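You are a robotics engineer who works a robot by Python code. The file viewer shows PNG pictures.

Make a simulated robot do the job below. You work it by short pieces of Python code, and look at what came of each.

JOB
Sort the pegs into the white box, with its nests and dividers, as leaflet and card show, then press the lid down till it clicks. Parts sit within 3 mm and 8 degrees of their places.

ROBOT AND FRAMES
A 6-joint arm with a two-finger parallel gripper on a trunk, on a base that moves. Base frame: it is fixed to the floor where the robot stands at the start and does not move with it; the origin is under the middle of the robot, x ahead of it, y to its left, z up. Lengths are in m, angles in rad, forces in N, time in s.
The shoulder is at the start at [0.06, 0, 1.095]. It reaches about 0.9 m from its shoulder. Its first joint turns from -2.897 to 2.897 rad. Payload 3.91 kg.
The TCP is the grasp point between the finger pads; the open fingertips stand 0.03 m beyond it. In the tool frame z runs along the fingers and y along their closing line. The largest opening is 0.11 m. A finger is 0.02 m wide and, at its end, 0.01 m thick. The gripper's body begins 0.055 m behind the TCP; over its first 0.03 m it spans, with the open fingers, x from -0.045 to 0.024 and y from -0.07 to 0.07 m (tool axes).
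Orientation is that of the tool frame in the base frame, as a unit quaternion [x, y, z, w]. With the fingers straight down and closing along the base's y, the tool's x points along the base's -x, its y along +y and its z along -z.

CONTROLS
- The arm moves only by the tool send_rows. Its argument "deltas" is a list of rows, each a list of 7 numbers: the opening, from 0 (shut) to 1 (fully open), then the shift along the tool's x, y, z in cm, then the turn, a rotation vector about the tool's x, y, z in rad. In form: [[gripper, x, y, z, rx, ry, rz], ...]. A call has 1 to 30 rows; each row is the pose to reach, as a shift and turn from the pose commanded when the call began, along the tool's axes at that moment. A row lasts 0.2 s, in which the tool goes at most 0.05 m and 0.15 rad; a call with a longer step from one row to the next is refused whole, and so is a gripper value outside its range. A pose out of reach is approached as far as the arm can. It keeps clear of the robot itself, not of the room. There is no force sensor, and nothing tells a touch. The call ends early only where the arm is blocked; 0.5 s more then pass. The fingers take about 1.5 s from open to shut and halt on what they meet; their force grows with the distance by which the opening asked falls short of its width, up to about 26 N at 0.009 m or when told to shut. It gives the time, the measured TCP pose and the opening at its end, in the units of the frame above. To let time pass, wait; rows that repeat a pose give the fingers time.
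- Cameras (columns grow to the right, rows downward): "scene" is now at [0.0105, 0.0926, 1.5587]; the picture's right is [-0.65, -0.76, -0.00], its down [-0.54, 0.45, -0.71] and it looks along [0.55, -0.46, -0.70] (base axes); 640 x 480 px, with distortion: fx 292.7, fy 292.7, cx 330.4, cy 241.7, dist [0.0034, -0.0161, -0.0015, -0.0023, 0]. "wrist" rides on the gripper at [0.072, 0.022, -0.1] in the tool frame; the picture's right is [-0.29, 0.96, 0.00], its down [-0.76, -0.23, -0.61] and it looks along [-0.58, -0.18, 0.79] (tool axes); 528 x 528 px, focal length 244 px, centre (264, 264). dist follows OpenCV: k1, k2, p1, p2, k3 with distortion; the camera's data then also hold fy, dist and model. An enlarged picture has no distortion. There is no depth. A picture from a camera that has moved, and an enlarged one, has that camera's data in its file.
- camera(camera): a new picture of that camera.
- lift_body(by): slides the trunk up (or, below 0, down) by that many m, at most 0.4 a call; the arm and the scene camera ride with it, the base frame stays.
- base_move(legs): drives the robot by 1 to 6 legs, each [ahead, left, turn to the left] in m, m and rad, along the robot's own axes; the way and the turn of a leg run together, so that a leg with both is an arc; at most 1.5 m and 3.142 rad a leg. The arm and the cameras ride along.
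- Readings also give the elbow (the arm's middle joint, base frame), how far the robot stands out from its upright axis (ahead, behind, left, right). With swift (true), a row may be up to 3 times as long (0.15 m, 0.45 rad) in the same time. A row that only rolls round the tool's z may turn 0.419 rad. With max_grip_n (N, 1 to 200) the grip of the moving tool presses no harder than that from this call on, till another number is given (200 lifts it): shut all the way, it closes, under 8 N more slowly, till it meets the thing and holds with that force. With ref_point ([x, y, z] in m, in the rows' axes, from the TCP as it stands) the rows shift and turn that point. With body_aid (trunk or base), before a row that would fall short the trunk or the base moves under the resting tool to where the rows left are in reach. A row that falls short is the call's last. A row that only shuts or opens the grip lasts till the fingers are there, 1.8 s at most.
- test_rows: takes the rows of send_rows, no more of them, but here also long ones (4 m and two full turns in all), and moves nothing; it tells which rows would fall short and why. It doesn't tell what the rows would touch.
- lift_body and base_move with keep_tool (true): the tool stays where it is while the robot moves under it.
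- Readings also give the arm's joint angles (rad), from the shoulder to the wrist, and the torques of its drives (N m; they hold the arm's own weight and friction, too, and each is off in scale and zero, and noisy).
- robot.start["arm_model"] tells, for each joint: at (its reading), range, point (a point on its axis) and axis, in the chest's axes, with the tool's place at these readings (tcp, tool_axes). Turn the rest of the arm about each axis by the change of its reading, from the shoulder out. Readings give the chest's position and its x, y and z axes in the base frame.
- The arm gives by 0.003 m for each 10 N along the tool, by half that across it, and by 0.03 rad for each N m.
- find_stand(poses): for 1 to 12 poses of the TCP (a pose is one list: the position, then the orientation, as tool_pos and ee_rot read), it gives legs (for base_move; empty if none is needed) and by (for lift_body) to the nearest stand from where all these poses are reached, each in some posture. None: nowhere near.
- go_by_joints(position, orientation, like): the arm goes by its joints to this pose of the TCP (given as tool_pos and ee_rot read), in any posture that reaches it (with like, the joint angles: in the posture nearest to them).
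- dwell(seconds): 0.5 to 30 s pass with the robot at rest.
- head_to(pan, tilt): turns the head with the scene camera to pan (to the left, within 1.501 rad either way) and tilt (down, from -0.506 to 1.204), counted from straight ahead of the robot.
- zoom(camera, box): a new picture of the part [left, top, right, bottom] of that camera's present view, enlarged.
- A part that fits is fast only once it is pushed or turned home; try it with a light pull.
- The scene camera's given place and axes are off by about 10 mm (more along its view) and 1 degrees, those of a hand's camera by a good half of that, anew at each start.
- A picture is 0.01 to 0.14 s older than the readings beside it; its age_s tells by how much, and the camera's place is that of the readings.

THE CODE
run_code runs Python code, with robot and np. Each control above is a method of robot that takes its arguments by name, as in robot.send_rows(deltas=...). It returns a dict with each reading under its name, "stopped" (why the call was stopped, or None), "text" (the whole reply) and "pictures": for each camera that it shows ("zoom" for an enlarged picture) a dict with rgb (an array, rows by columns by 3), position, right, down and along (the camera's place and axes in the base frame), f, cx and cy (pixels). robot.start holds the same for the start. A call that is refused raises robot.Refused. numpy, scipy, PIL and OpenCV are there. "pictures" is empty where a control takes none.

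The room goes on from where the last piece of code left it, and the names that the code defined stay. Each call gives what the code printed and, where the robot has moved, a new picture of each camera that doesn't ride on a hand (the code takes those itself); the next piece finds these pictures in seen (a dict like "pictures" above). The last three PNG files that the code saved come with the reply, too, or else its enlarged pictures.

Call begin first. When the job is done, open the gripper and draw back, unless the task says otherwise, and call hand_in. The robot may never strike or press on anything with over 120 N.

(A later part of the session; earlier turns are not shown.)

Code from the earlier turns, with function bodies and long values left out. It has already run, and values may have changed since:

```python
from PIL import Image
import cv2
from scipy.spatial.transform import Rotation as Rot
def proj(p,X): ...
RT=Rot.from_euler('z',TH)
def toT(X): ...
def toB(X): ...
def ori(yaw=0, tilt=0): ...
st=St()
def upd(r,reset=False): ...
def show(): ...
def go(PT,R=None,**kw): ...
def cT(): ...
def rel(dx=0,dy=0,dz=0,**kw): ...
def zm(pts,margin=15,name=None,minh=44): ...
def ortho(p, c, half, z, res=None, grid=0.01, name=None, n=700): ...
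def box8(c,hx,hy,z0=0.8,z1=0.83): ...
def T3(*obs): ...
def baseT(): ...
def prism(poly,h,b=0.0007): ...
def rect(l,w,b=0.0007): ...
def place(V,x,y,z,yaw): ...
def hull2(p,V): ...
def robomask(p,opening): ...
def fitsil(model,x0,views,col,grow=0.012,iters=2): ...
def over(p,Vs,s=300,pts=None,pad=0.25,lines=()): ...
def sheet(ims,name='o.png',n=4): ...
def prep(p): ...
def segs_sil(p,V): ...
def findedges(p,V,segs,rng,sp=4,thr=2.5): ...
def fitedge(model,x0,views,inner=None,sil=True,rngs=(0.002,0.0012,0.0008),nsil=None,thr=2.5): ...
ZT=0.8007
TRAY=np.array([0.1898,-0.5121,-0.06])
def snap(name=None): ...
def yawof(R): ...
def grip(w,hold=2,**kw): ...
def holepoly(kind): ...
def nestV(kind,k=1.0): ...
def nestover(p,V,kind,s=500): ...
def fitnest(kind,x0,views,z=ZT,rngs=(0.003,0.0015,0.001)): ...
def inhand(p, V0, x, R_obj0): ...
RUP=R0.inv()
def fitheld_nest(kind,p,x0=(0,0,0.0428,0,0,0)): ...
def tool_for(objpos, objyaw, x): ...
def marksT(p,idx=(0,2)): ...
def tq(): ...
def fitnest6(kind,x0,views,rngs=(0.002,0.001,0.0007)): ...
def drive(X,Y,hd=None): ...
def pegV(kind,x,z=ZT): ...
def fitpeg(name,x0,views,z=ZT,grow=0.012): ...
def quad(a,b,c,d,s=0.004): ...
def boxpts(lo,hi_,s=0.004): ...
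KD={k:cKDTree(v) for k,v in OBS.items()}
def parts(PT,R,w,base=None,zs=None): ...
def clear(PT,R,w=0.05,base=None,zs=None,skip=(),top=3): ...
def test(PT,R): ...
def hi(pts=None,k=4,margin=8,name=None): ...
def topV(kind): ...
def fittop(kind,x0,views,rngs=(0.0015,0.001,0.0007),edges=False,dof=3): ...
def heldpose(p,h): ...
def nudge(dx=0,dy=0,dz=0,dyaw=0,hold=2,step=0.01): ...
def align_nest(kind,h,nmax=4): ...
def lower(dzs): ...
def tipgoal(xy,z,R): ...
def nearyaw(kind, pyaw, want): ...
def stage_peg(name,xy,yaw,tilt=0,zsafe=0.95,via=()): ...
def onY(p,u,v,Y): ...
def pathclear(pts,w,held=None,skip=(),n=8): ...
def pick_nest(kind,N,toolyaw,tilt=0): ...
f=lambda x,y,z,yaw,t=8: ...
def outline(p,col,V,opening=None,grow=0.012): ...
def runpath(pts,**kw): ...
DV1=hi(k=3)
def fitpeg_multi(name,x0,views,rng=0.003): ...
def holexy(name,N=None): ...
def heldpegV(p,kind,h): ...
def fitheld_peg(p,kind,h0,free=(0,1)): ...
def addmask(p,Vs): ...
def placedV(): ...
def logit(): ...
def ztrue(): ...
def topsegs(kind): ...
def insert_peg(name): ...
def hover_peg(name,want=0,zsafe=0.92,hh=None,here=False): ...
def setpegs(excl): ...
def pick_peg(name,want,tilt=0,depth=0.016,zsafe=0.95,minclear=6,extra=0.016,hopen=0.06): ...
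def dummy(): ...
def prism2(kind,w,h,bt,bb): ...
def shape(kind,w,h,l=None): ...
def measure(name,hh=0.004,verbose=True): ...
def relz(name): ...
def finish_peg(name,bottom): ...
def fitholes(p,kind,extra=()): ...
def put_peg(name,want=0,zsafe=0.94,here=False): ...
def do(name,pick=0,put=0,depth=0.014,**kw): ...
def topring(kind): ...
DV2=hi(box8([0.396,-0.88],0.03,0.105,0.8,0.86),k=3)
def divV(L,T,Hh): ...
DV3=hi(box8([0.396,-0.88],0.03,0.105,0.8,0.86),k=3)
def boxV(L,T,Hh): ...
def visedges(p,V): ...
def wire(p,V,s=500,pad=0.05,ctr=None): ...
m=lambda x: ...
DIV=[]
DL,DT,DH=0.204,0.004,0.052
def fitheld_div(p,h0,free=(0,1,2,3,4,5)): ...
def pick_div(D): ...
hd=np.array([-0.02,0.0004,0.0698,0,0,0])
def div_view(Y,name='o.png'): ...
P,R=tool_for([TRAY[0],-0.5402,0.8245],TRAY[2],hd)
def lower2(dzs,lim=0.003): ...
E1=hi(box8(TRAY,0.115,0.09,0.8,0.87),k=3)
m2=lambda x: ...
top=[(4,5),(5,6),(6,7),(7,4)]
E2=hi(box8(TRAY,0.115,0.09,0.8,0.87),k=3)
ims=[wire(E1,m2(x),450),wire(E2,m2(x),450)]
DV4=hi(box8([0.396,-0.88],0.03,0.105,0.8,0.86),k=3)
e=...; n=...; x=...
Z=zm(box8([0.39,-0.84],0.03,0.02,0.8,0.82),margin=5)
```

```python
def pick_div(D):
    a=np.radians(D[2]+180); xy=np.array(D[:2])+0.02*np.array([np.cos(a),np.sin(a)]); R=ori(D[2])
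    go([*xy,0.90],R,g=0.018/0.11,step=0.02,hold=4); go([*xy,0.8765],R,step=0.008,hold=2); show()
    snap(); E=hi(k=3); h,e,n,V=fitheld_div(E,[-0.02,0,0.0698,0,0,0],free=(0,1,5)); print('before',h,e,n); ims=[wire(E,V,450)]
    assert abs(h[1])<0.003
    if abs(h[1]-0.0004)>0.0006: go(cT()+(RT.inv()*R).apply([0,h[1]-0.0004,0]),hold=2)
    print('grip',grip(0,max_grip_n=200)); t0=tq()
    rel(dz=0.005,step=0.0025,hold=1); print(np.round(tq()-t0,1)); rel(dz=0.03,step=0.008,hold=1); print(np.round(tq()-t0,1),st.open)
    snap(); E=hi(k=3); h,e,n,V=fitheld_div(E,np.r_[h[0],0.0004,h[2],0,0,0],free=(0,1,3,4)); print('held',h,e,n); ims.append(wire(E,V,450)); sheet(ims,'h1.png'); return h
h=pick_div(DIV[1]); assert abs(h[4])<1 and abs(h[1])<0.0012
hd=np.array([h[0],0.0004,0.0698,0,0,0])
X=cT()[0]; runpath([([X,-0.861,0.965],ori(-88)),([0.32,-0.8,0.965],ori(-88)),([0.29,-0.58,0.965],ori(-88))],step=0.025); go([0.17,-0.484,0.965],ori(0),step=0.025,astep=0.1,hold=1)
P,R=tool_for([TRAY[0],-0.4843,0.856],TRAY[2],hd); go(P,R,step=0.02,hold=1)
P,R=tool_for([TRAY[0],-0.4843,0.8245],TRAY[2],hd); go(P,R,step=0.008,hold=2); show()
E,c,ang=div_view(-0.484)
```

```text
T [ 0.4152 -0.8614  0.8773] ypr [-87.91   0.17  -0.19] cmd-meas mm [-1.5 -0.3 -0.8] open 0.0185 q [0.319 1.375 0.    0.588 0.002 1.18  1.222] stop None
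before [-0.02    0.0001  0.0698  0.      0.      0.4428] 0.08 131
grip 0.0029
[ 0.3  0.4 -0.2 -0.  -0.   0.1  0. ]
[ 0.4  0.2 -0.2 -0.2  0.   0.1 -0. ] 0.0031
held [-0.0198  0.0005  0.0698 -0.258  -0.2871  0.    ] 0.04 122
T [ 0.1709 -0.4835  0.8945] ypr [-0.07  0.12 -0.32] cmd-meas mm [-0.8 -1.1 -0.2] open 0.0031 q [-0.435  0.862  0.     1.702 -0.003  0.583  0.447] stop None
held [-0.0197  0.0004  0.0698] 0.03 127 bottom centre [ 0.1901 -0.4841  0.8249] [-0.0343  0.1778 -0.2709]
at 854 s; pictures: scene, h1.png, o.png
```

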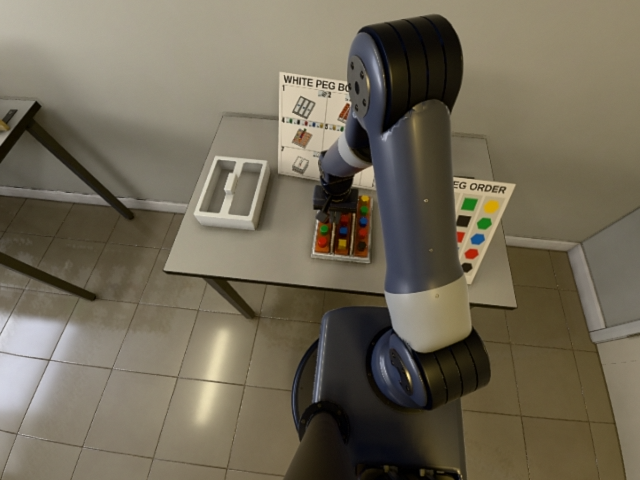

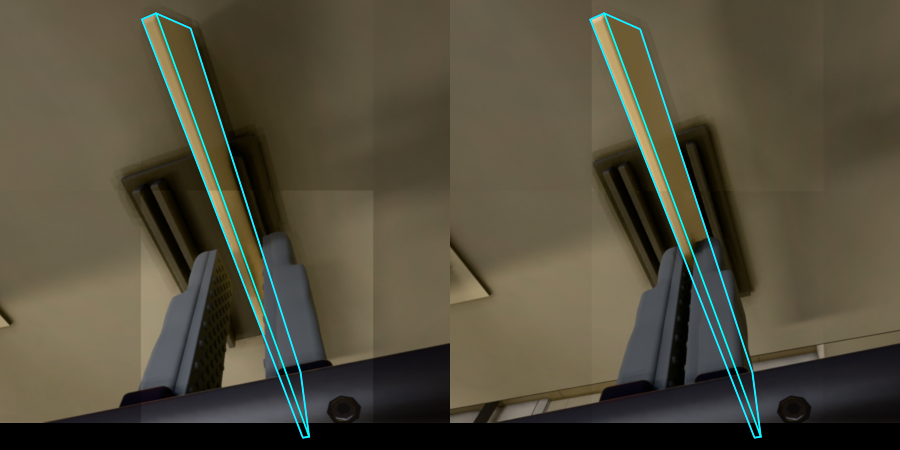

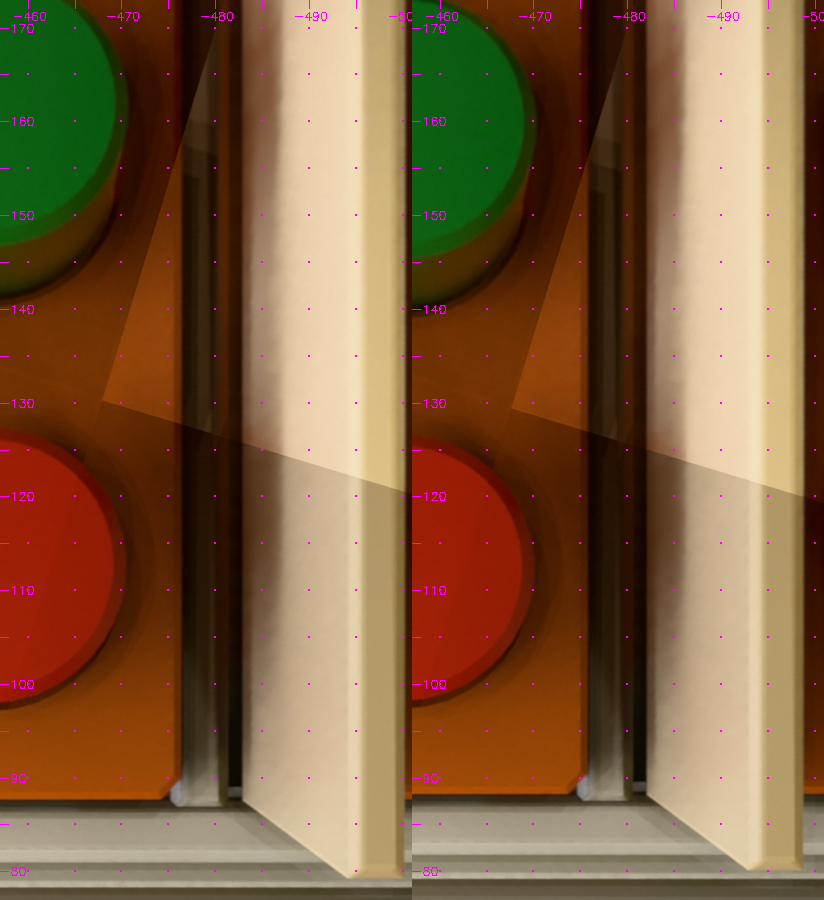

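```python
nudge(0.0003,0.0001)
lower2([0.003,0.005,0.007,0.009,0.012,0.015,0.017,0.019]); print(ztrue()); dummy()
```

```text
0.003 z 0.8919 dev 0.6 [ 0.2 -0.   0.1 -0.1 -0.  -0.   0.1]
0.005 z 0.8897 dev 0.4 [ 0.  -0.1  0.2  0.1 -0.1 -0.1  0.1]
0.007 z 0.8884 dev 1.1 [ 0.3  0.4 -0.1 -0.1 -0.1  0.   0. ]
0.009 z 0.8868 dev 1.5 [-0.   0.3  0.  -0.2 -0.   0.   0.1]
0.012 z 0.8831 dev 0.8 [ 0.6 -0.2 -0.1  0.  -0.  -0.3 -0. ]
0.015 z 0.8801 dev 0.8 [ 0.2  0.6  0.   0.3  0.1 -0.1 -0. ]
0.017 z 0.88 dev 2.7 [ 0.4  2.7 -0.1  1.3  0.  -0.  -0. ]
0.019 z 0.88 dev 4.7 [ 0.4  5.9  0.1  1.7 -0.  -0.1  0. ]
contact
0.8799959469348522
at 860 s; pictures: scene, o.png
```

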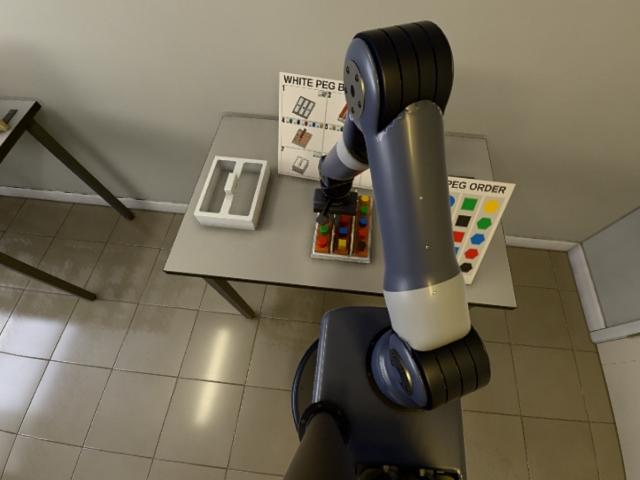

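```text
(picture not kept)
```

```python
rel(dz=0.004,step=0.003); grip(0.0095); rel(dz=0.025,step=0.008,hold=1); go([0.17,-0.49,0.97],g=0.5); go([0.19,-0.46,1.02],ori(-88),g=1,hold=2)
snap(); E1=hi(box8(TRAY,0.115,0.09,0.8,0.87),k=3)
go([0.19,-0.56,1.02],ori(88),hold=2); snap(); E3=hi(box8(TRAY,0.115,0.09,0.8,0.87),k=3)
go([0.13,-0.53,1.02],ori(0),hold=2); snap(); E2=hi(box8(TRAY,0.115,0.09,0.8,0.87),k=3)
for Y in(-0.540,-0.484):
    x,e,n=fitedge(m2,[0.19,Y,0.862,0,0],[E1,E2,E3],inner=top,sil=False,rngs=(0.002,0.001)); print('div top',x,e,n)
a=ortho(E2,TRAY,(0.125,0.095),0.8195,n=700,grid=0.01); b=ortho(E1,TRAY,(0.125,0.095),0.8615,n=700,grid=0.01); sheet([a,b])
```

```text
div top [ 0.1901 -0.5398  0.8618 -0.2487 -0.048 ] 0.12 319
div top [ 0.1904 -0.4838  0.862  -0.0568 -0.1006] 0.13 364
at 876 s; pictures: scene, o.png
```

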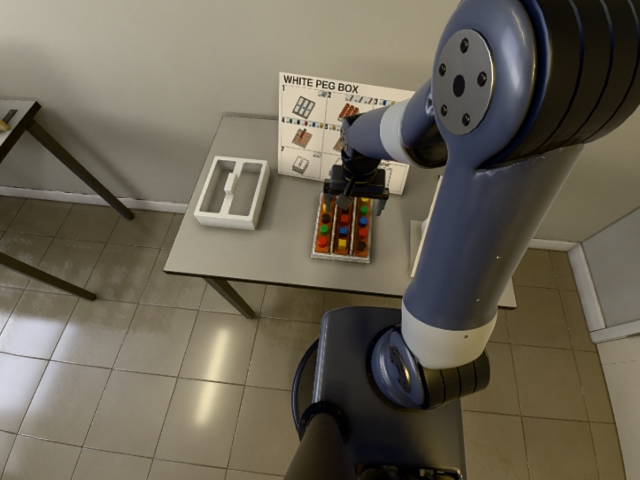

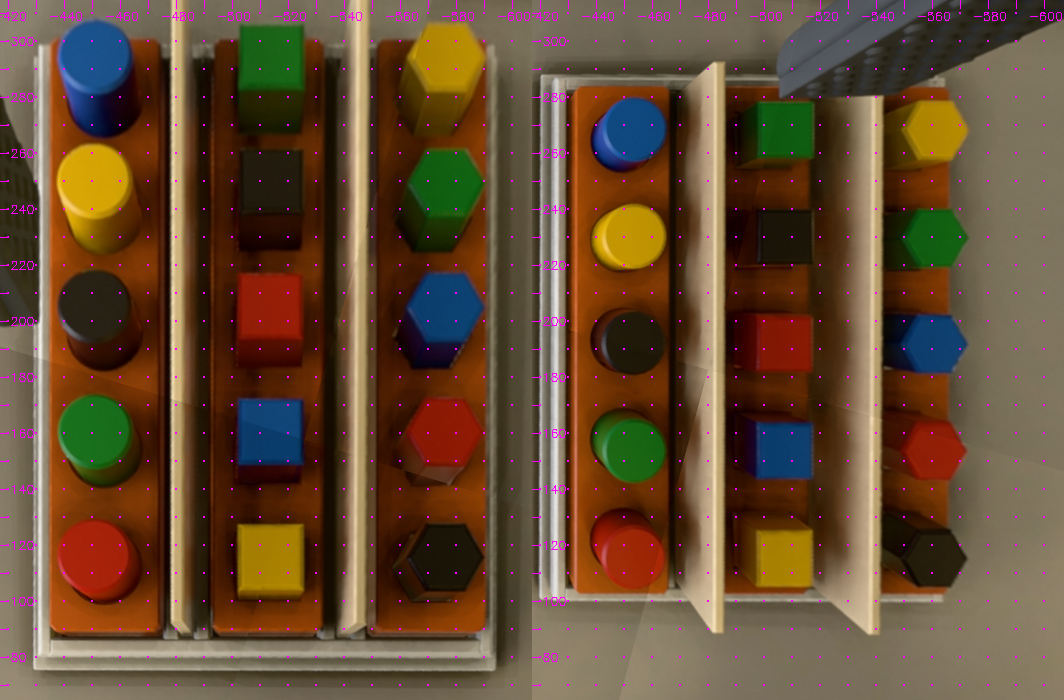

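```python
go([0.12,-0.6,1.15],ori(0)); drive(-0.29,-0.36,0); print(baseT())
LOG=[]
for P in([0.13,-0.3,1.12],[0.17,-0.4,1.06],[0.2,-0.3,1.02],[0.15,-0.45,1.0],[0.2,-0.2,1.05],[0.17,-0.16,1.05]): go(P,ori(0),hold=2); logit()
e=np.array([np.r_[a,b] for a,b in LOG]); print(RT.inv().apply(e[:,:3].mean(0))*1000,np.degrees(e[:,3:].mean(0)))
st.cp=st.cp+e[:,:3].mean(0); st.cR=Rot.from_rotvec(e[:,3:].mean(0))*st.cR
LV=[]
for P,y in [([0.17,-0.16,1.05],0),([0.264,-0.12,1.05],-90),([0.264,-0.2,1.05],90),([0.264,-0.161,0.96],0)]:
    go([P[0],P[1],1.05],ori(y)); go(P,ori(y),hold=2); snap(); LV.append(hi(k=3))
a=ortho(LV[0],[0.264,-0.161],(0.125,0.095),0.8595,n=750); b=ortho(LV[1],[0.264,-0.161],(0.125,0.095),0.8595,n=750); sheet([a,b]); Image.fromarray(LV[3]['rgb'][::2,::2]).save('h1.png')
```

```text
base [-0.2907 -0.3622] 0.4 None
(array([-0.2907, -0.3622,  0.0078]), np.float64(1.1386))
[ 0.6476 -0.649   0.6588] [-0.0328  0.0712  0.0362]
at 906 s; pictures: scene, o.png, h1.png
```

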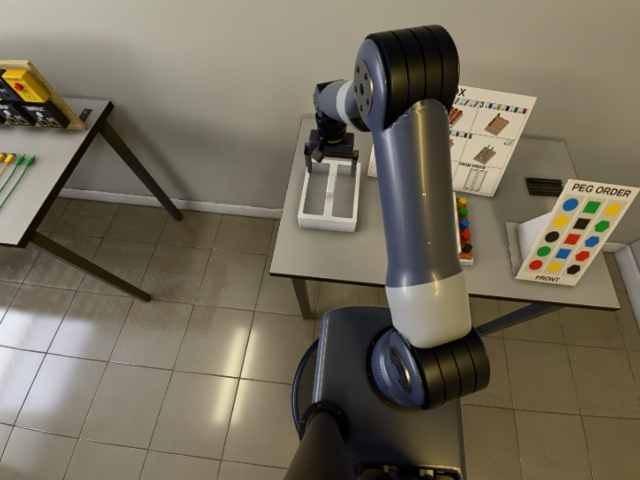

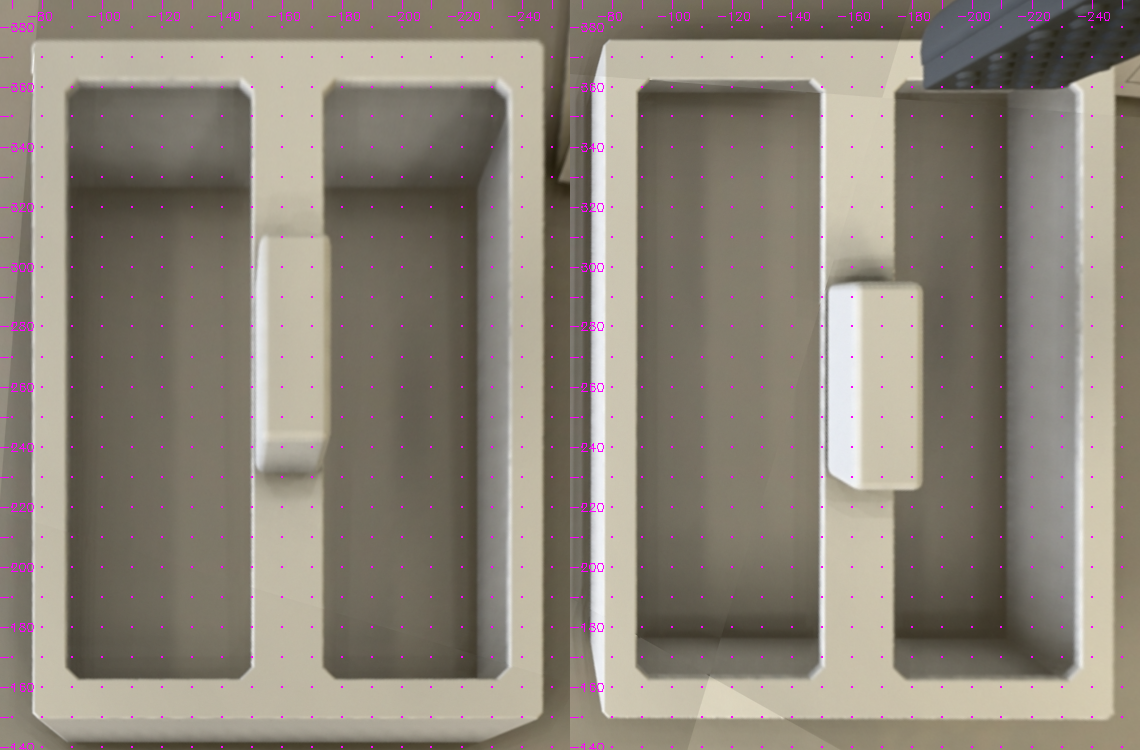

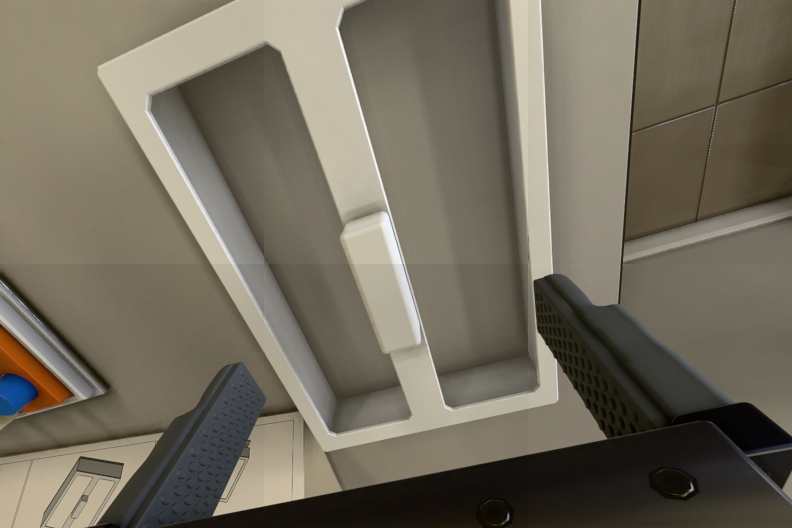

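```python
def rectV(L,W,z,cy=0): return np.array([(a*L/2,cy+b*W/2,z) for a,b in((-1,-1),(1,-1),(1,1),(-1,1))])
ring=lambda o:[(o+j,o+(j+1)%4) for j in range(4)]
ml=lambda x: place(rectV(x[3],x[4],0),x[0],x[1],x[5],x[2])
def backedges(p,V):
    # top edges that are silhouettes (side face hidden)
    c=toT(p['position']); ctr=V[:4].mean(0); out=[]
    for i,j in ring(0):
        n=(V[i]+V[j])/2-ctr
        if n[:2]@(c-V[i])[:2]<0: out.append((i,j))
    return out
x,e,n=fitedge(ml,[0.2627,-0.162,-0.1,0.2255,0.17,0.8595],LV,inner=backedges,sil=False,rngs=(0.0015,0.001)); print('lid',x,e,n); LID=x
for p in LV: print(fitedge(lambda y:ml(np.r_[y,x[3:]]),x[:3],[p],inner=ring(0),sil=False,rngs=(0.0012,0.0008)))
mh=lambda x: place(prism(rect(x[2],x[3],0.0012),x[4],0.0012),x[0],x[1],LID[5],LID[2])
print('handle',T3((LV[3],2*342,2*236),(LV[0],*proj(LV[0],toB([0.243,-0.175,0.8595]))[0])))
TRV=[]
for P,y in [([0.12,-0.5,1.02],0),([0.19,-0.45,1.02],-90),([0.19,-0.57,1.02],90),([0.24,-0.52,1.04],0)]:
    go([cT()[0],cT()[1],1.04]); go([0.19,-0.4,1.04],ori(y)); go(P,ori(y),hold=2); snap(); TRV.append(hi(box8(TRAY,0.115,0.09,0.8,0.83),k=3))
go([0.19,-0.4,1.04],ori(0))
ims=[]
for p,c in ((TRV[0],(0.085,-0.44)),(TRV[0],(0.085,-0.585)),(TRV[1],(0.085,-0.44)),(TRV[1],(0.295,-0.44)),(TRV[2],(0.085,-0.585)),(TRV[2],(0.295,-0.585))):
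    ims.append(ortho(p,c,0.02,0.8085,n=400,grid=0.005)[:399,:399])
sheet(ims,n=3)
```

```text
lid [ 0.2626 -0.1619 -0.0641  0.2259  0.1703  0.8598] 0.12 672
(array([ 0.2623, -0.1619, -0.0184]), 0.04, 240)
(array([ 0.2625, -0.1622, -0.1282]), 0.08, 205)
(array([ 0.2628, -0.1614, -0.1073]), 0.05, 222)
(array([ 0.2625, -0.1619, -0.1119]), 0.04, 170)
handle (array([ 0.232 , -0.1716,  0.8817]), np.float64(0.9))
at 931 s; pictures: scene, o.png
```

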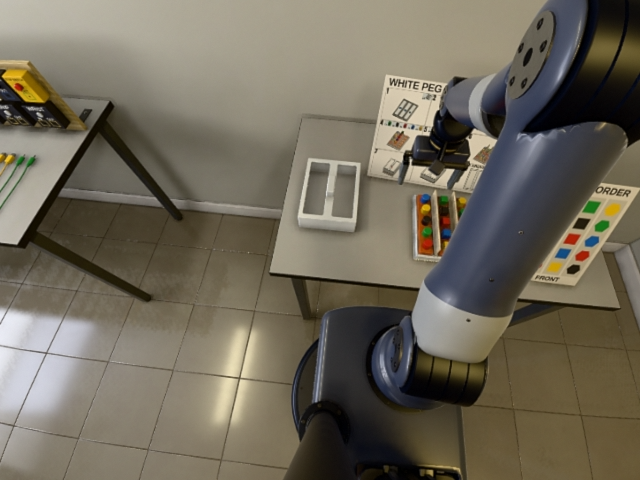

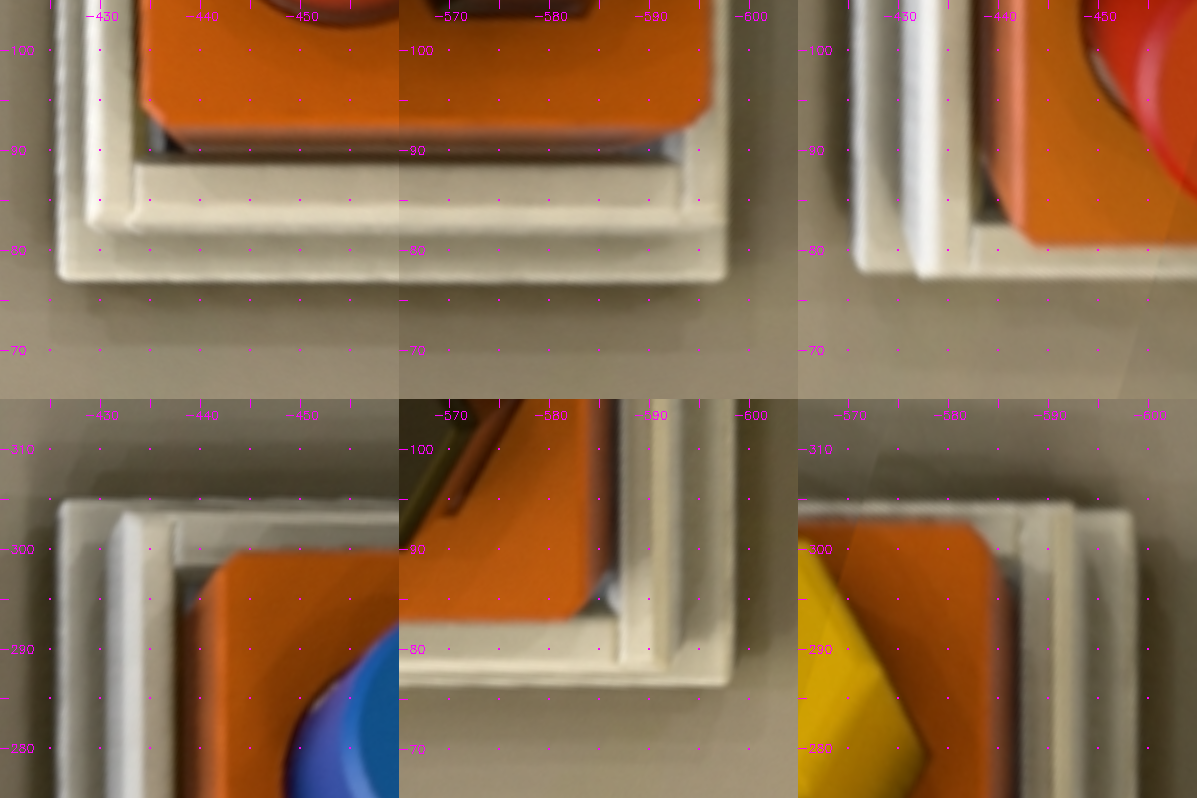

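```python
x,e,n=fitedge(lambda x: place(rectV(x[3],x[4],0),x[0],x[1],0.8083,x[2]),[0.1903,-0.5122,-0.06,0.227,0.172],TRV,inner=ring(0),sil=False,rngs=(0.0012,0.0008)); print('flange',x,e,n); FL=x
LH=LID[5]-ZT
def lidV():
    # origin bottom centre; top outline, windows
    return np.vstack([rectV(LID[3],LID[4],LH),rectV(0.1995,0.0615,LH,0.043),rectV(0.1995,0.0615,LH,-0.043)])
def fitheld_lid(p,h0,free=(0,1,2,3,4,5)):
    h0=np.array(h0,float); free=list(free)
    def mk(x): h=h0.copy(); h[free]=x; return h
    m=lambda x: inhand(p,lidV(),mk(x),RUP)
    x,e,n=fitedge(m,h0[free],[p],inner=ring(0)+ring(4)+ring(8),sil=False,rngs=(0.0015,0.001,0.0007),thr=1.5); return mk(x),e,n,m(x)
KD.pop('lid'); setpegs('')
R=ori(LID[2]); print(clear([LID[0],LID[1],0.893],R,0.04))
go([LID[0],LID[1],1.0],R,g=0.4); go([LID[0],LID[1],0.92],step=0.02,hold=2); go([LID[0],LID[1],0.8932],step=0.01,hold=2); show()
snap(); L0=hi(k=3); h,e,n,V=fitheld_lid(L0,[0,0,0.8932-ZT,0,0,0],free=(0,1,2,5)); print('before',h,e,n)
assert abs(h[1])<0.002
print('grip',grip(0,max_grip_n=200)); t0=tq()
rel(dz=0.005,step=0.0025,hold=1); rel(dz=0.025,step=0.008,hold=2); print(np.round(tq()-t0,1)); show()
snap(); L1_=hi(k=3); hl,e,n,V=fitheld_lid(L1_,h); print('held',hl,e,n); print(fitheld_lid(L1_,h,free=(0,1,2,5))[:3])
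im=L1_['rgb'].copy()
for Q in np.split(V,3):
    P=np.vstack([np.linspace(Q[i],Q[(i+1)%4],30) for i in range(4)]); cv2.polylines(im,[proj(L1_,toB(P)).astype(np.int32)],True,(255,0,255),2)
Image.fromarray(im[::2,::2]).save('o.png')
```

```text
flange [ 0.1903 -0.512  -0.1001  0.2269  0.1726] 0.13 557
[(139, 'body', 'leaflet'), (143, 'finger', 'leaflet'), (191, 'wrist', 'leaflet')]
T [ 0.2607 -0.1624  0.8936] ypr [-0.06  0.17  0.19] cmd-meas mm [ 1.8  0.6 -0.4] open 0.044 q [-0.374  1.051  0.     1.251  0.007  0.84   0.379] stop None
before [-0.0007  0.0004  0.0934  0.      0.     -0.0203] 0.08 238
grip 0.0216
[-0.4 -0.4 -0.  -1.  -0.1 -0.   0.1]
T [ 0.2627 -0.1617  0.9231] ypr [-0.02  0.32  0.12] cmd-meas mm [-0.2 -0.2  0.1] open 0.0216 q [-0.375  0.993  0.     1.251  0.005  0.899  0.382] stop None
held [-0.0011  0.0002  0.0933  0.0433 -0.5079 -0.0828] 0.05 222
(array([-0.0009,  0.0006,  0.093 ,  0.    ,  0.    ,  0.0261]), 0.16, 225)
at 939 s; pictures: scene, o.png
```

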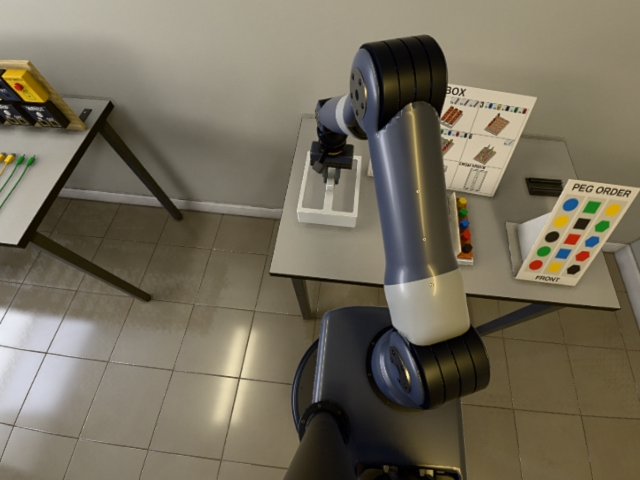

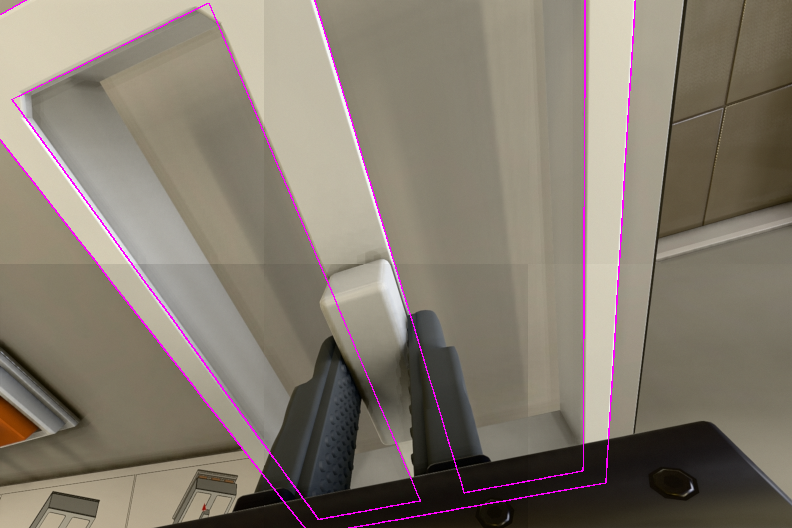

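```python
hb=fitheld_lid(L0,h)[0]; print('before, all free',hb,heldpose(L0,hb))
go([cT()[0],cT()[1],0.985],step=0.02); go([0.19,-0.2,0.985],step=0.025); go([0.19,-0.512,0.985],step=0.025,hold=2)
snap(); L2_=hi(k=3); hl,e,n,V=fitheld_lid(L2_,hl); print('held',hl,e,n,heldpose(L2_,hl))
hh_=hl.copy(); hh_[3]=0
P,R=tool_for([FL[0],FL[1]-0.0001,0.868],FL[2],hh_); go(P,R,step=0.01,hold=2)
P,R=tool_for([FL[0],FL[1]-0.0001,0.835],FL[2],hh_); go(P,R,step=0.008,hold=2); show()
snap(); L3_=hi(k=3); hl,e,n,V=fitheld_lid(L3_,hl); print('held',hl,e,n,heldpose(L3_,hl))
Image.fromarray(cv2.resize(L3_['rgb'],None,fx=0.7,fy=0.7,interpolation=cv2.INTER_AREA)).save('o.png')
```

```text
before, all free [-0.001   0.0004  0.0932  0.1518 -0.374  -0.0398] (array([ 0.2624, -0.1616,  0.7998]), array([-0.0827, -0.2091,  0.075 ]))
held [-0.0008  0.0003  0.0932  0.1141 -0.6428 -0.1906] 0.12 261 (array([ 0.1899, -0.5112,  0.892 ]), array([ 0.1032, -0.324 ,  0.0469]))
T [ 0.1893 -0.5117  0.929 ] ypr [-0.02  0.9   0.22] cmd-meas mm [ 1.2 -0.6 -0.7] open 0.0216 q [ 0.347  0.834  0.     1.583 -0.003  0.738 -0.335] stop None
held [-0.0011  0.0003  0.0932  0.1486 -0.7103 -0.2617] 0.14 263 (array([ 0.1895, -0.5109,  0.8348]), array([0.1954, 0.1791, 0.0591]))
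at 948 s; pictures: scene, o.png
```

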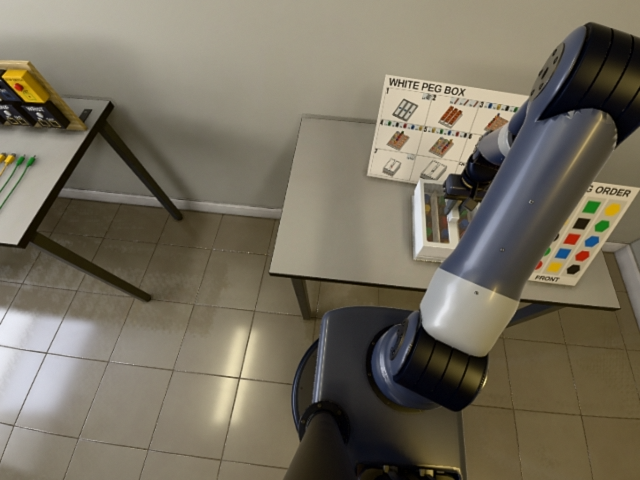

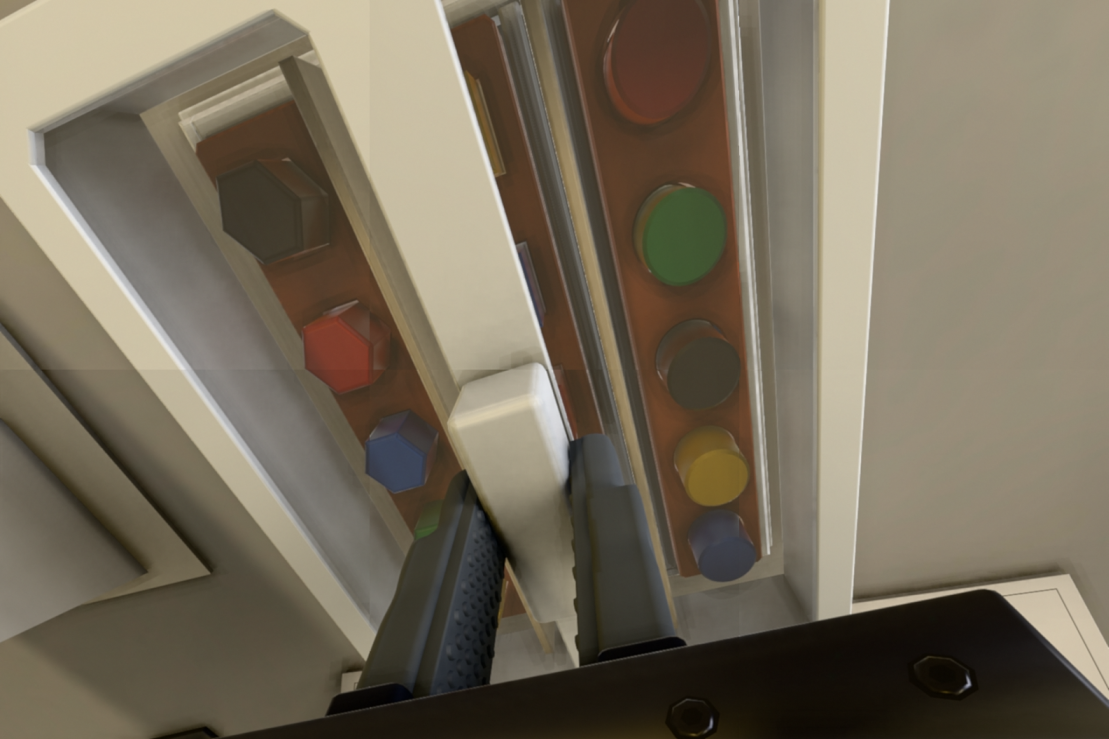

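```python
hh_=np.array([-0.0008,0.0004,0.0933,0,-0.25,0])
P,R=tool_for([FL[0],FL[1]-0.0002,0.829],FL[2],hh_); go(P,R,step=0.005,hold=1)
P,R=tool_for([FL[0],FL[1]-0.0002,0.8228],FL[2],hh_); go(P,R,step=0.003,hold=2); show()
def lidview():
    snap(); E=hi(k=4); hl,e,n,V=fitheld_lid(E,hh_); c,ang=heldpose(E,hh_); print('fit',hl,e,'pose',c,ang)
    E2=dict(E); g=E['rgb'].astype(float); E2['rgb']=np.clip((g-60)*1.9,0,255).astype(np.uint8)
    ims=[ortho(E2,cc,0.016,c[2],n=400,grid=0.005)[:399,:399] for cc in ((0.29,-0.44),(0.13,-0.438),(0.2,-0.588),(0.088,-0.585))]
    sheet(ims); return E,c
E,c=lidview()
```

```text
T [ 0.19   -0.5113  0.9157] ypr [-0.06  0.43  0.17] cmd-meas mm [-0.1 -1.3  0.4] open 0.0216 q [ 0.351  0.857  0.     1.592  0.002  0.7   -0.342] stop None
fit [-0.0011  0.0004  0.0932  0.1708 -0.6923 -0.2658] 0.13 pose [ 0.1891 -0.5112  0.8226] [-0.1249  0.207   0.1661]
at 950 s; pictures: scene, o.png
```

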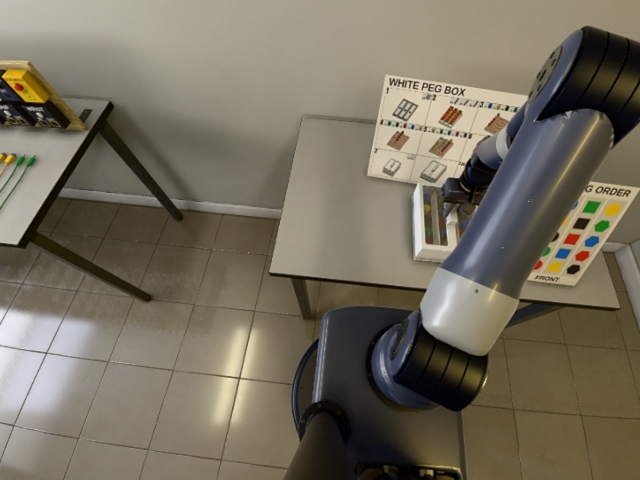

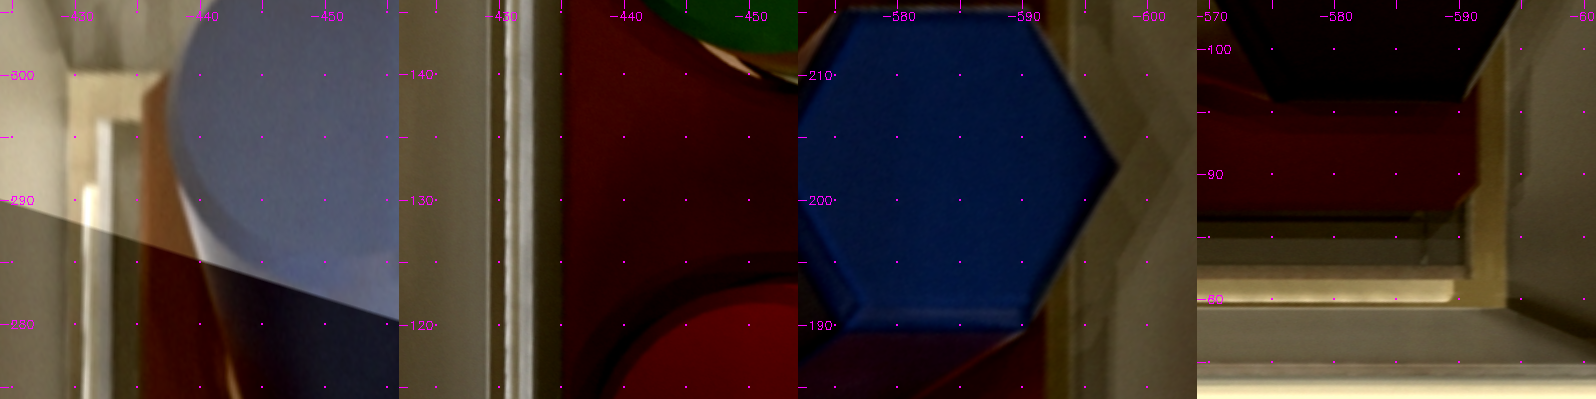

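```python
go(cT()+[0.0006,-0.0005,0.003],hold=1); rel(dz=-0.003,step=0.002,hold=2)
E,c=lidview()
lower2([0.002,0.004,0.006,0.008,0.010,0.012,0.014,0.016],lim=0.0035); print('lid bottom',ztrue()-0.0933)
```

```text
fit [-0.0011  0.0004  0.0933  0.1711 -0.6735 -0.2494] 0.14 pose [ 0.1899 -0.5126  0.8232] [-0.1105  0.2265  0.1582]
0.002 z 0.9143 dev 0.2 [-0.   0.1  0.5  0.2  0.   0.   0.1]
0.004 z 0.9124 dev 0.3 [ 0.1 -0.2  0.1  0.3  0.   0.1  0. ]
0.006 z 0.9097 dev -0.4 [-0.1 -0.2  0.2 -0.2  0.   0.1  0. ]
0.008 z 0.9081 dev -0.0 [ 0.5  0.1  0.   0.3  0.   0.  -0. ]
0.01 z 0.9061 dev -0.0 [ 0.  -0.2  0.2  0.4  0.  -0.   0. ]
0.012 z 0.9039 dev -0.2 [ 0.3 -0.2  0.2  0.5  0.  -0.  -0. ]
0.014 z 0.9022 dev 0.1 [-0.3  0.2  0.1  0.1  0.1  0.1 -0. ]
0.016 z 0.9024 dev 2.3 [-0.1  2.1  0.3  0.9 -0.3  0.2  0.2]
lid bottom 0.8091272065742228
at 957 s; pictures: scene, o.png
```

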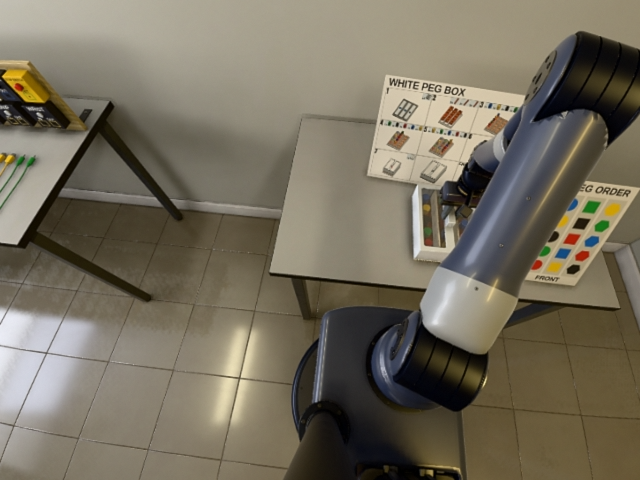

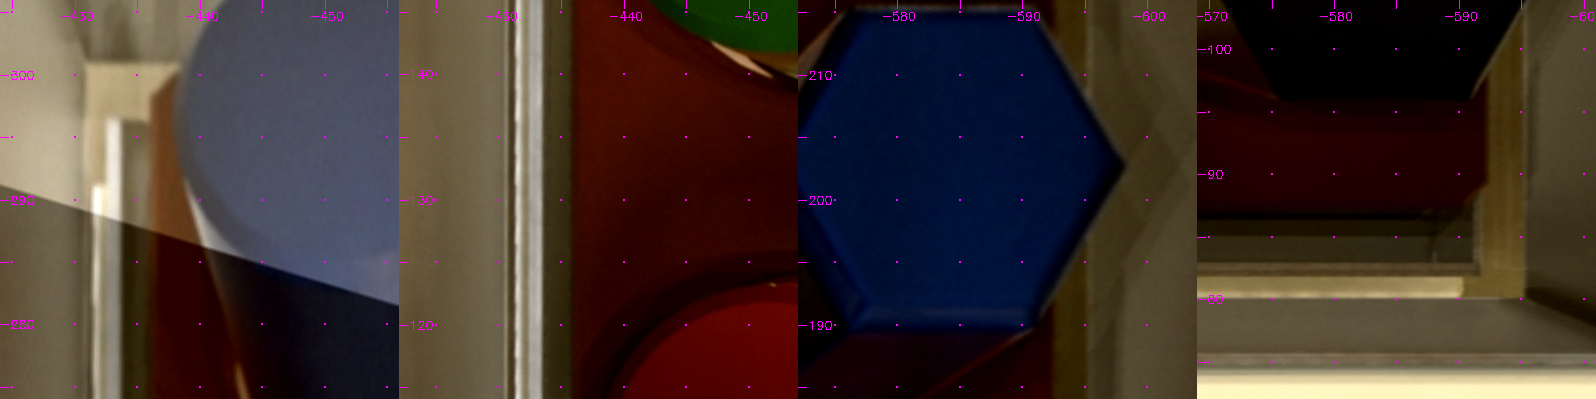

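```python
rel(dz=0.002,step=0.002); grip(0.045); xy=cT()[:2].copy(); go([*xy,0.94],ori(0),step=0.01,hold=1)
snap(); Lb=hi(k=3)
mlid=lambda x: Rot.from_euler('ZYX',x[3:6],degrees=True).apply(lidV())+x[:3]
def fitlid(views): return fitedge(mlid,[0.1903,-0.5121,0.809,-0.1,0,0],views,inner=ring(0)+ring(4)+ring(8),sil=False,rngs=(0.0015,0.001,0.0007),thr=1.5)
print('before press',fitlid([Lb]))
grip(0,max_grip_n=200); go([0.1903,-0.5123,0.926],step=0.005,hold=2); t0=tq(); print(ztrue())
for z in (0.922,0.919,0.916,0.913,0.910,0.908,0.906):
    go([0.1903,-0.5123,z],step=0.0015,hold=2); print(z,round(ztrue(),4),np.round(tq()-t0,1))
r=upd(robot.dwell(seconds=1.0)); print(round(ztrue(),4),np.round(tq()-t0,1))
go([0.1903,-0.5123,0.94],step=0.004,hold=1); grip(0.045); snap(); La=hi(k=3); print('after press',fitlid([La]))
Image.fromarray(La['rgb'][::2,::2]).save('o.png')
```

```text
before press (array([ 0.1904, -0.5121,  0.8086, -0.0503, -0.0387,  0.19  ]), 0.08, 369)
0.9256761993238837
0.922 0.9219 [-0.5  1.4 -0.1  0.9  0.2  0.2  0. ]
0.919 0.9219 [ 0.2  4.9 -0.   1.6 -0.  -0.1 -0.1]
0.916 0.9219 [-0.7  7.8  0.3  3.   0.4 -0.2 -0. ]
0.913 0.9218 [-0.7  9.8  0.   3.9  0.3 -0.3 -0. ]
0.91 0.9218 [-0.8 12.8 -0.1  4.6  0.3 -0.5 -0. ]
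0.908 0.9218 [-0.7 14.9 -0.2  5.3  0.3 -0.7  0. ]
0.906 0.9218 [-0.7 16.7 -0.   6.   0.3 -0.8  0. ]
0.9218 [-0.7 16.7 -0.1  5.9  0.3 -0.8  0. ]
after press (array([ 0.1901, -0.5124,  0.8094, -0.0396, -0.0793,  0.1086]), 0.08, 384)
at 974 s; pictures: scene, o.png
```

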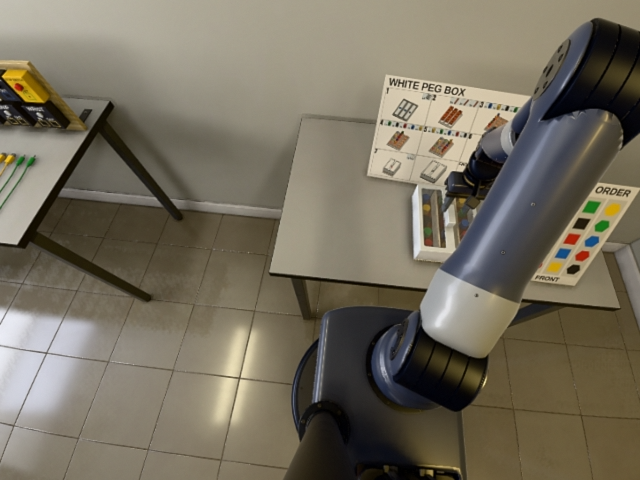

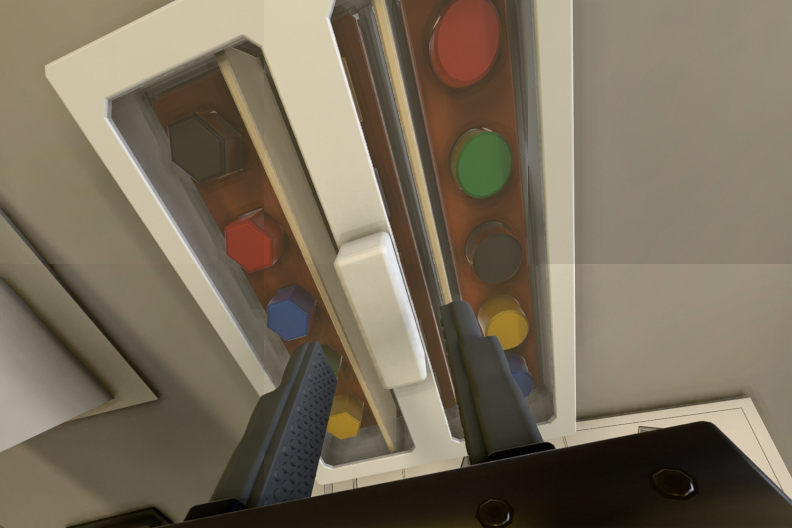

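```python
go([0.1897,-0.5123,0.9025],step=0.01,hold=2); print(grip(0,max_grip_n=10)); t0=tq(); snap(); Pa=hi(k=4); za=ztrue()
res_=[]
for dz in (0.0015,0.0015):
    rel(dz=dz,step=0.001,hold=3); snap(); Pb=hi(k=4); print('cmd',cT()[2].round(4),'dz',round((ztrue()-za)*1000,1),np.round(tq()-t0,1))
    def shift(X):
        u,v=proj(Pa,toB(X))[0].astype(int); r=70
        a=cv2.cvtColor(Pa['rgb'][v-r:v+r,u-r:u+r],cv2.COLOR_RGB2GRAY).astype(np.float32); b=cv2.cvtColor(Pb['rgb'][v-r-25:v+r+25,u-r-25:u+r+25],cv2.COLOR_RGB2GRAY).astype(np.float32)
        c=cv2.matchTemplate(b,a,cv2.TM_CCOEFF_NORMED); j,i=np.unravel_index(c.argmax(),c.shape); return (int(i-25),int(j-25),round(float(c.max()),2))
    print(' red hex',shift([0.15,-0.568,0.851]),'blue hex',shift([0.19,-0.568,0.851]),'green rd',shift([0.15,-0.456,0.851]),'lid corner',shift([0.095,-0.585,0.868]),'handle',shift([0.159,-0.512,0.89]),'card base',shift([0.24,-0.72,0.806]))
sheet([cv2.resize(Pa['rgb'],None,fx=0.3,fy=0.3,interpolation=cv2.INTER_AREA),cv2.resize(Pb['rgb'],None,fx=0.3,fy=0.3,interpolation=cv2.INTER_AREA)])
rel(dz=-0.003,step=0.001,hold=1)
```

```text
0.0217
cmd 0.904 dz -0.0 [-0.1 -0.9 -0.2 -0.5  0.1  0.   0. ]
Traceback (most recent call last):
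  File "code94", line 10, in <module>
    print(' red hex',shift([0.15,-0.568,0.851]),'blue hex',shift([0.19,-0.568,0.851]),'green rd',shift([0.15,-0.456,0.851]),'lid corner',shift([0.095,-0.585,0.868]),'handle',shift([0.159,-0.512,0.89]),'card base',shift([0.24,-0.72,0.806]))
                                                                                                                                         ~~~~~^^^^^^^^^^^^^^^^^^^^^^
  File "code94", line 8, in shift
    a=cv2.cvtColor(Pa['rgb'][v-r:v+r,u-r:u+r],cv2.COLOR_RGB2GRAY).astype(np.float32); b=cv2.cvtColor(Pb['rgb'][v-r-25:v+r+25,u-r-25:u+r+25],cv2.COLOR_RGB2GRAY).astype(np.float32)
                                                                                        ~~~~~~~~~~~~^^^^^^^^^^^^^^^^^^^^^^^^^^^^^^^^^^^^^^^^^^^^^^^^^^^^^^^^^^^
cv2.error: OpenCV(4.12.0) /io/opencv/modules/imgproc/src/color.cpp:199: error: (-215:Assertion failed) !_src.empty() in function 'cvtColor'
at 978 s; pictures: scene, 1864_zoom.png, 1865_zoom.png, 1866_zoom.png
```

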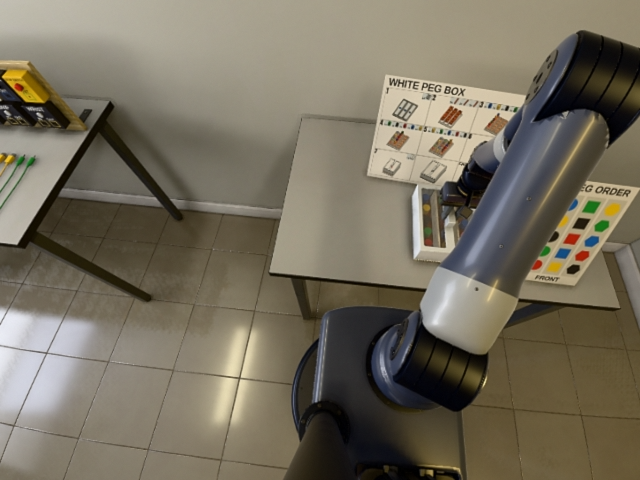

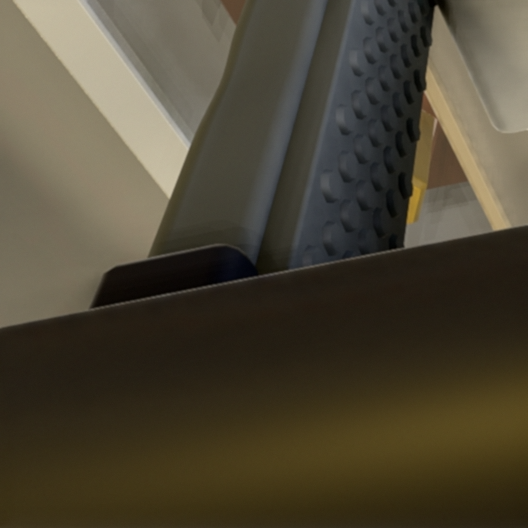

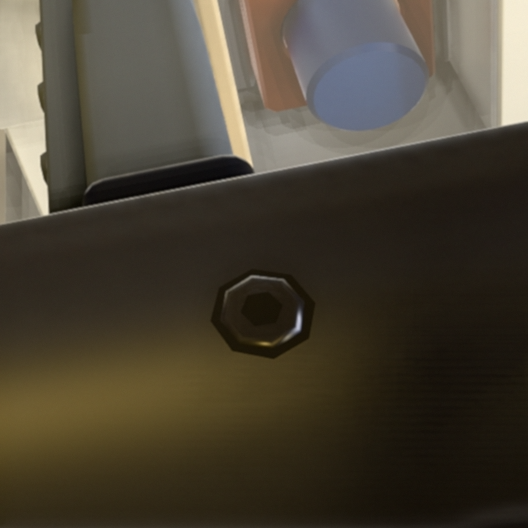

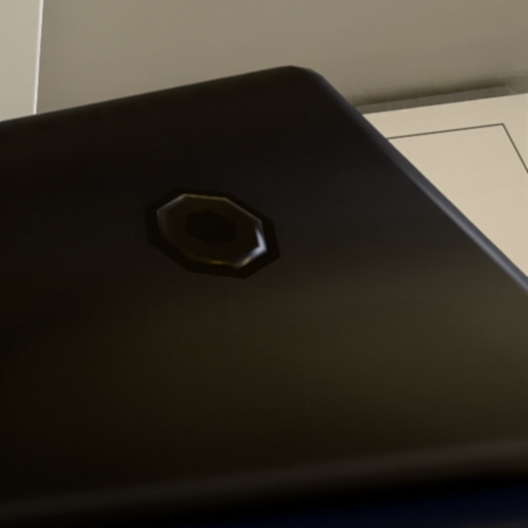

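```python
dummy()
def shift(X):
    u,v=proj(Pa,toB(X))[0].astype(int); r=60; u=int(np.clip(u,r+26,Pa['rgb'].shape[1]-r-26)); v=int(np.clip(v,r+26,Pa['rgb'].shape[0]-r-26))
    a=cv2.cvtColor(Pa['rgb'][v-r:v+r,u-r:u+r],cv2.COLOR_RGB2GRAY).astype(np.float32); b=cv2.cvtColor(Pb['rgb'][v-r-25:v+r+25,u-r-25:u+r+25],cv2.COLOR_RGB2GRAY).astype(np.float32)
    c=cv2.matchTemplate(b,a,cv2.TM_CCOEFF_NORMED); j,i=np.unravel_index(c.argmax(),c.shape); return (int(i-25),int(j-25),round(float(c.max()),2))
def rep():
    print('cmd',cT()[2].round(4),'dz',round((ztrue()-za)*1000,1),np.round(tq()-t0,1))
    print(' red hex',shift([0.15,-0.568,0.851]),'blue hex',shift([0.19,-0.568,0.851]),'green rd',shift([0.15,-0.456,0.851]),'lid corner',shift([0.095,-0.585,0.868]),'handle',shift([0.159,-0.512,0.89]),'card base',shift([0.24,-0.72,0.806]))
rep()
for dz in (0.0012,0.0012):
    rel(dz=dz,step=0.001,hold=3); snap(); Pb=hi(k=4); rep()
sheet([cv2.resize(Pa['rgb'],None,fx=0.3,fy=0.3,interpolation=cv2.INTER_AREA),cv2.resize(Pb['rgb'],None,fx=0.3,fy=0.3,interpolation=cv2.INTER_AREA)])
go([cT()[0],cT()[1],0.902],step=0.001,hold=1)
```

```text
cmd 0.904 dz -0.0 [-0.1 -0.9 -0.2 -0.5  0.1  0.   0. ]
 red hex (0, 0, 0.94) blue hex (0, 0, 0.99) green rd (2, -4, 0.79) lid corner (0, 0, 1.0) handle (0, 0, 1.0) card base (0, 0, 1.0)
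cmd 0.9052 dz 0.0 [ 0.1 -3.   0.3 -1.   0.   0.2  0. ]
 red hex (0, 0, 0.94) blue hex (0, 0, 0.98) green rd (2, -4, 0.8) lid corner (1, 0, 1.0) handle (0, 0, 1.0) card base (0, 0, 1.0)
cmd 0.9064 dz 3.3 [ 1.6 -1.4 -0.1 -0.6 -0.2  0.2 -0. ]
 red hex (2, -7, 0.89) blue hex (-1, -9, 0.97) green rd (-18, 0, 0.9) lid corner (1, -1, 1.0) handle (0, 0, 1.0) card base (3, -7, 1.0)
at 981 s; pictures: scene, o.png
```

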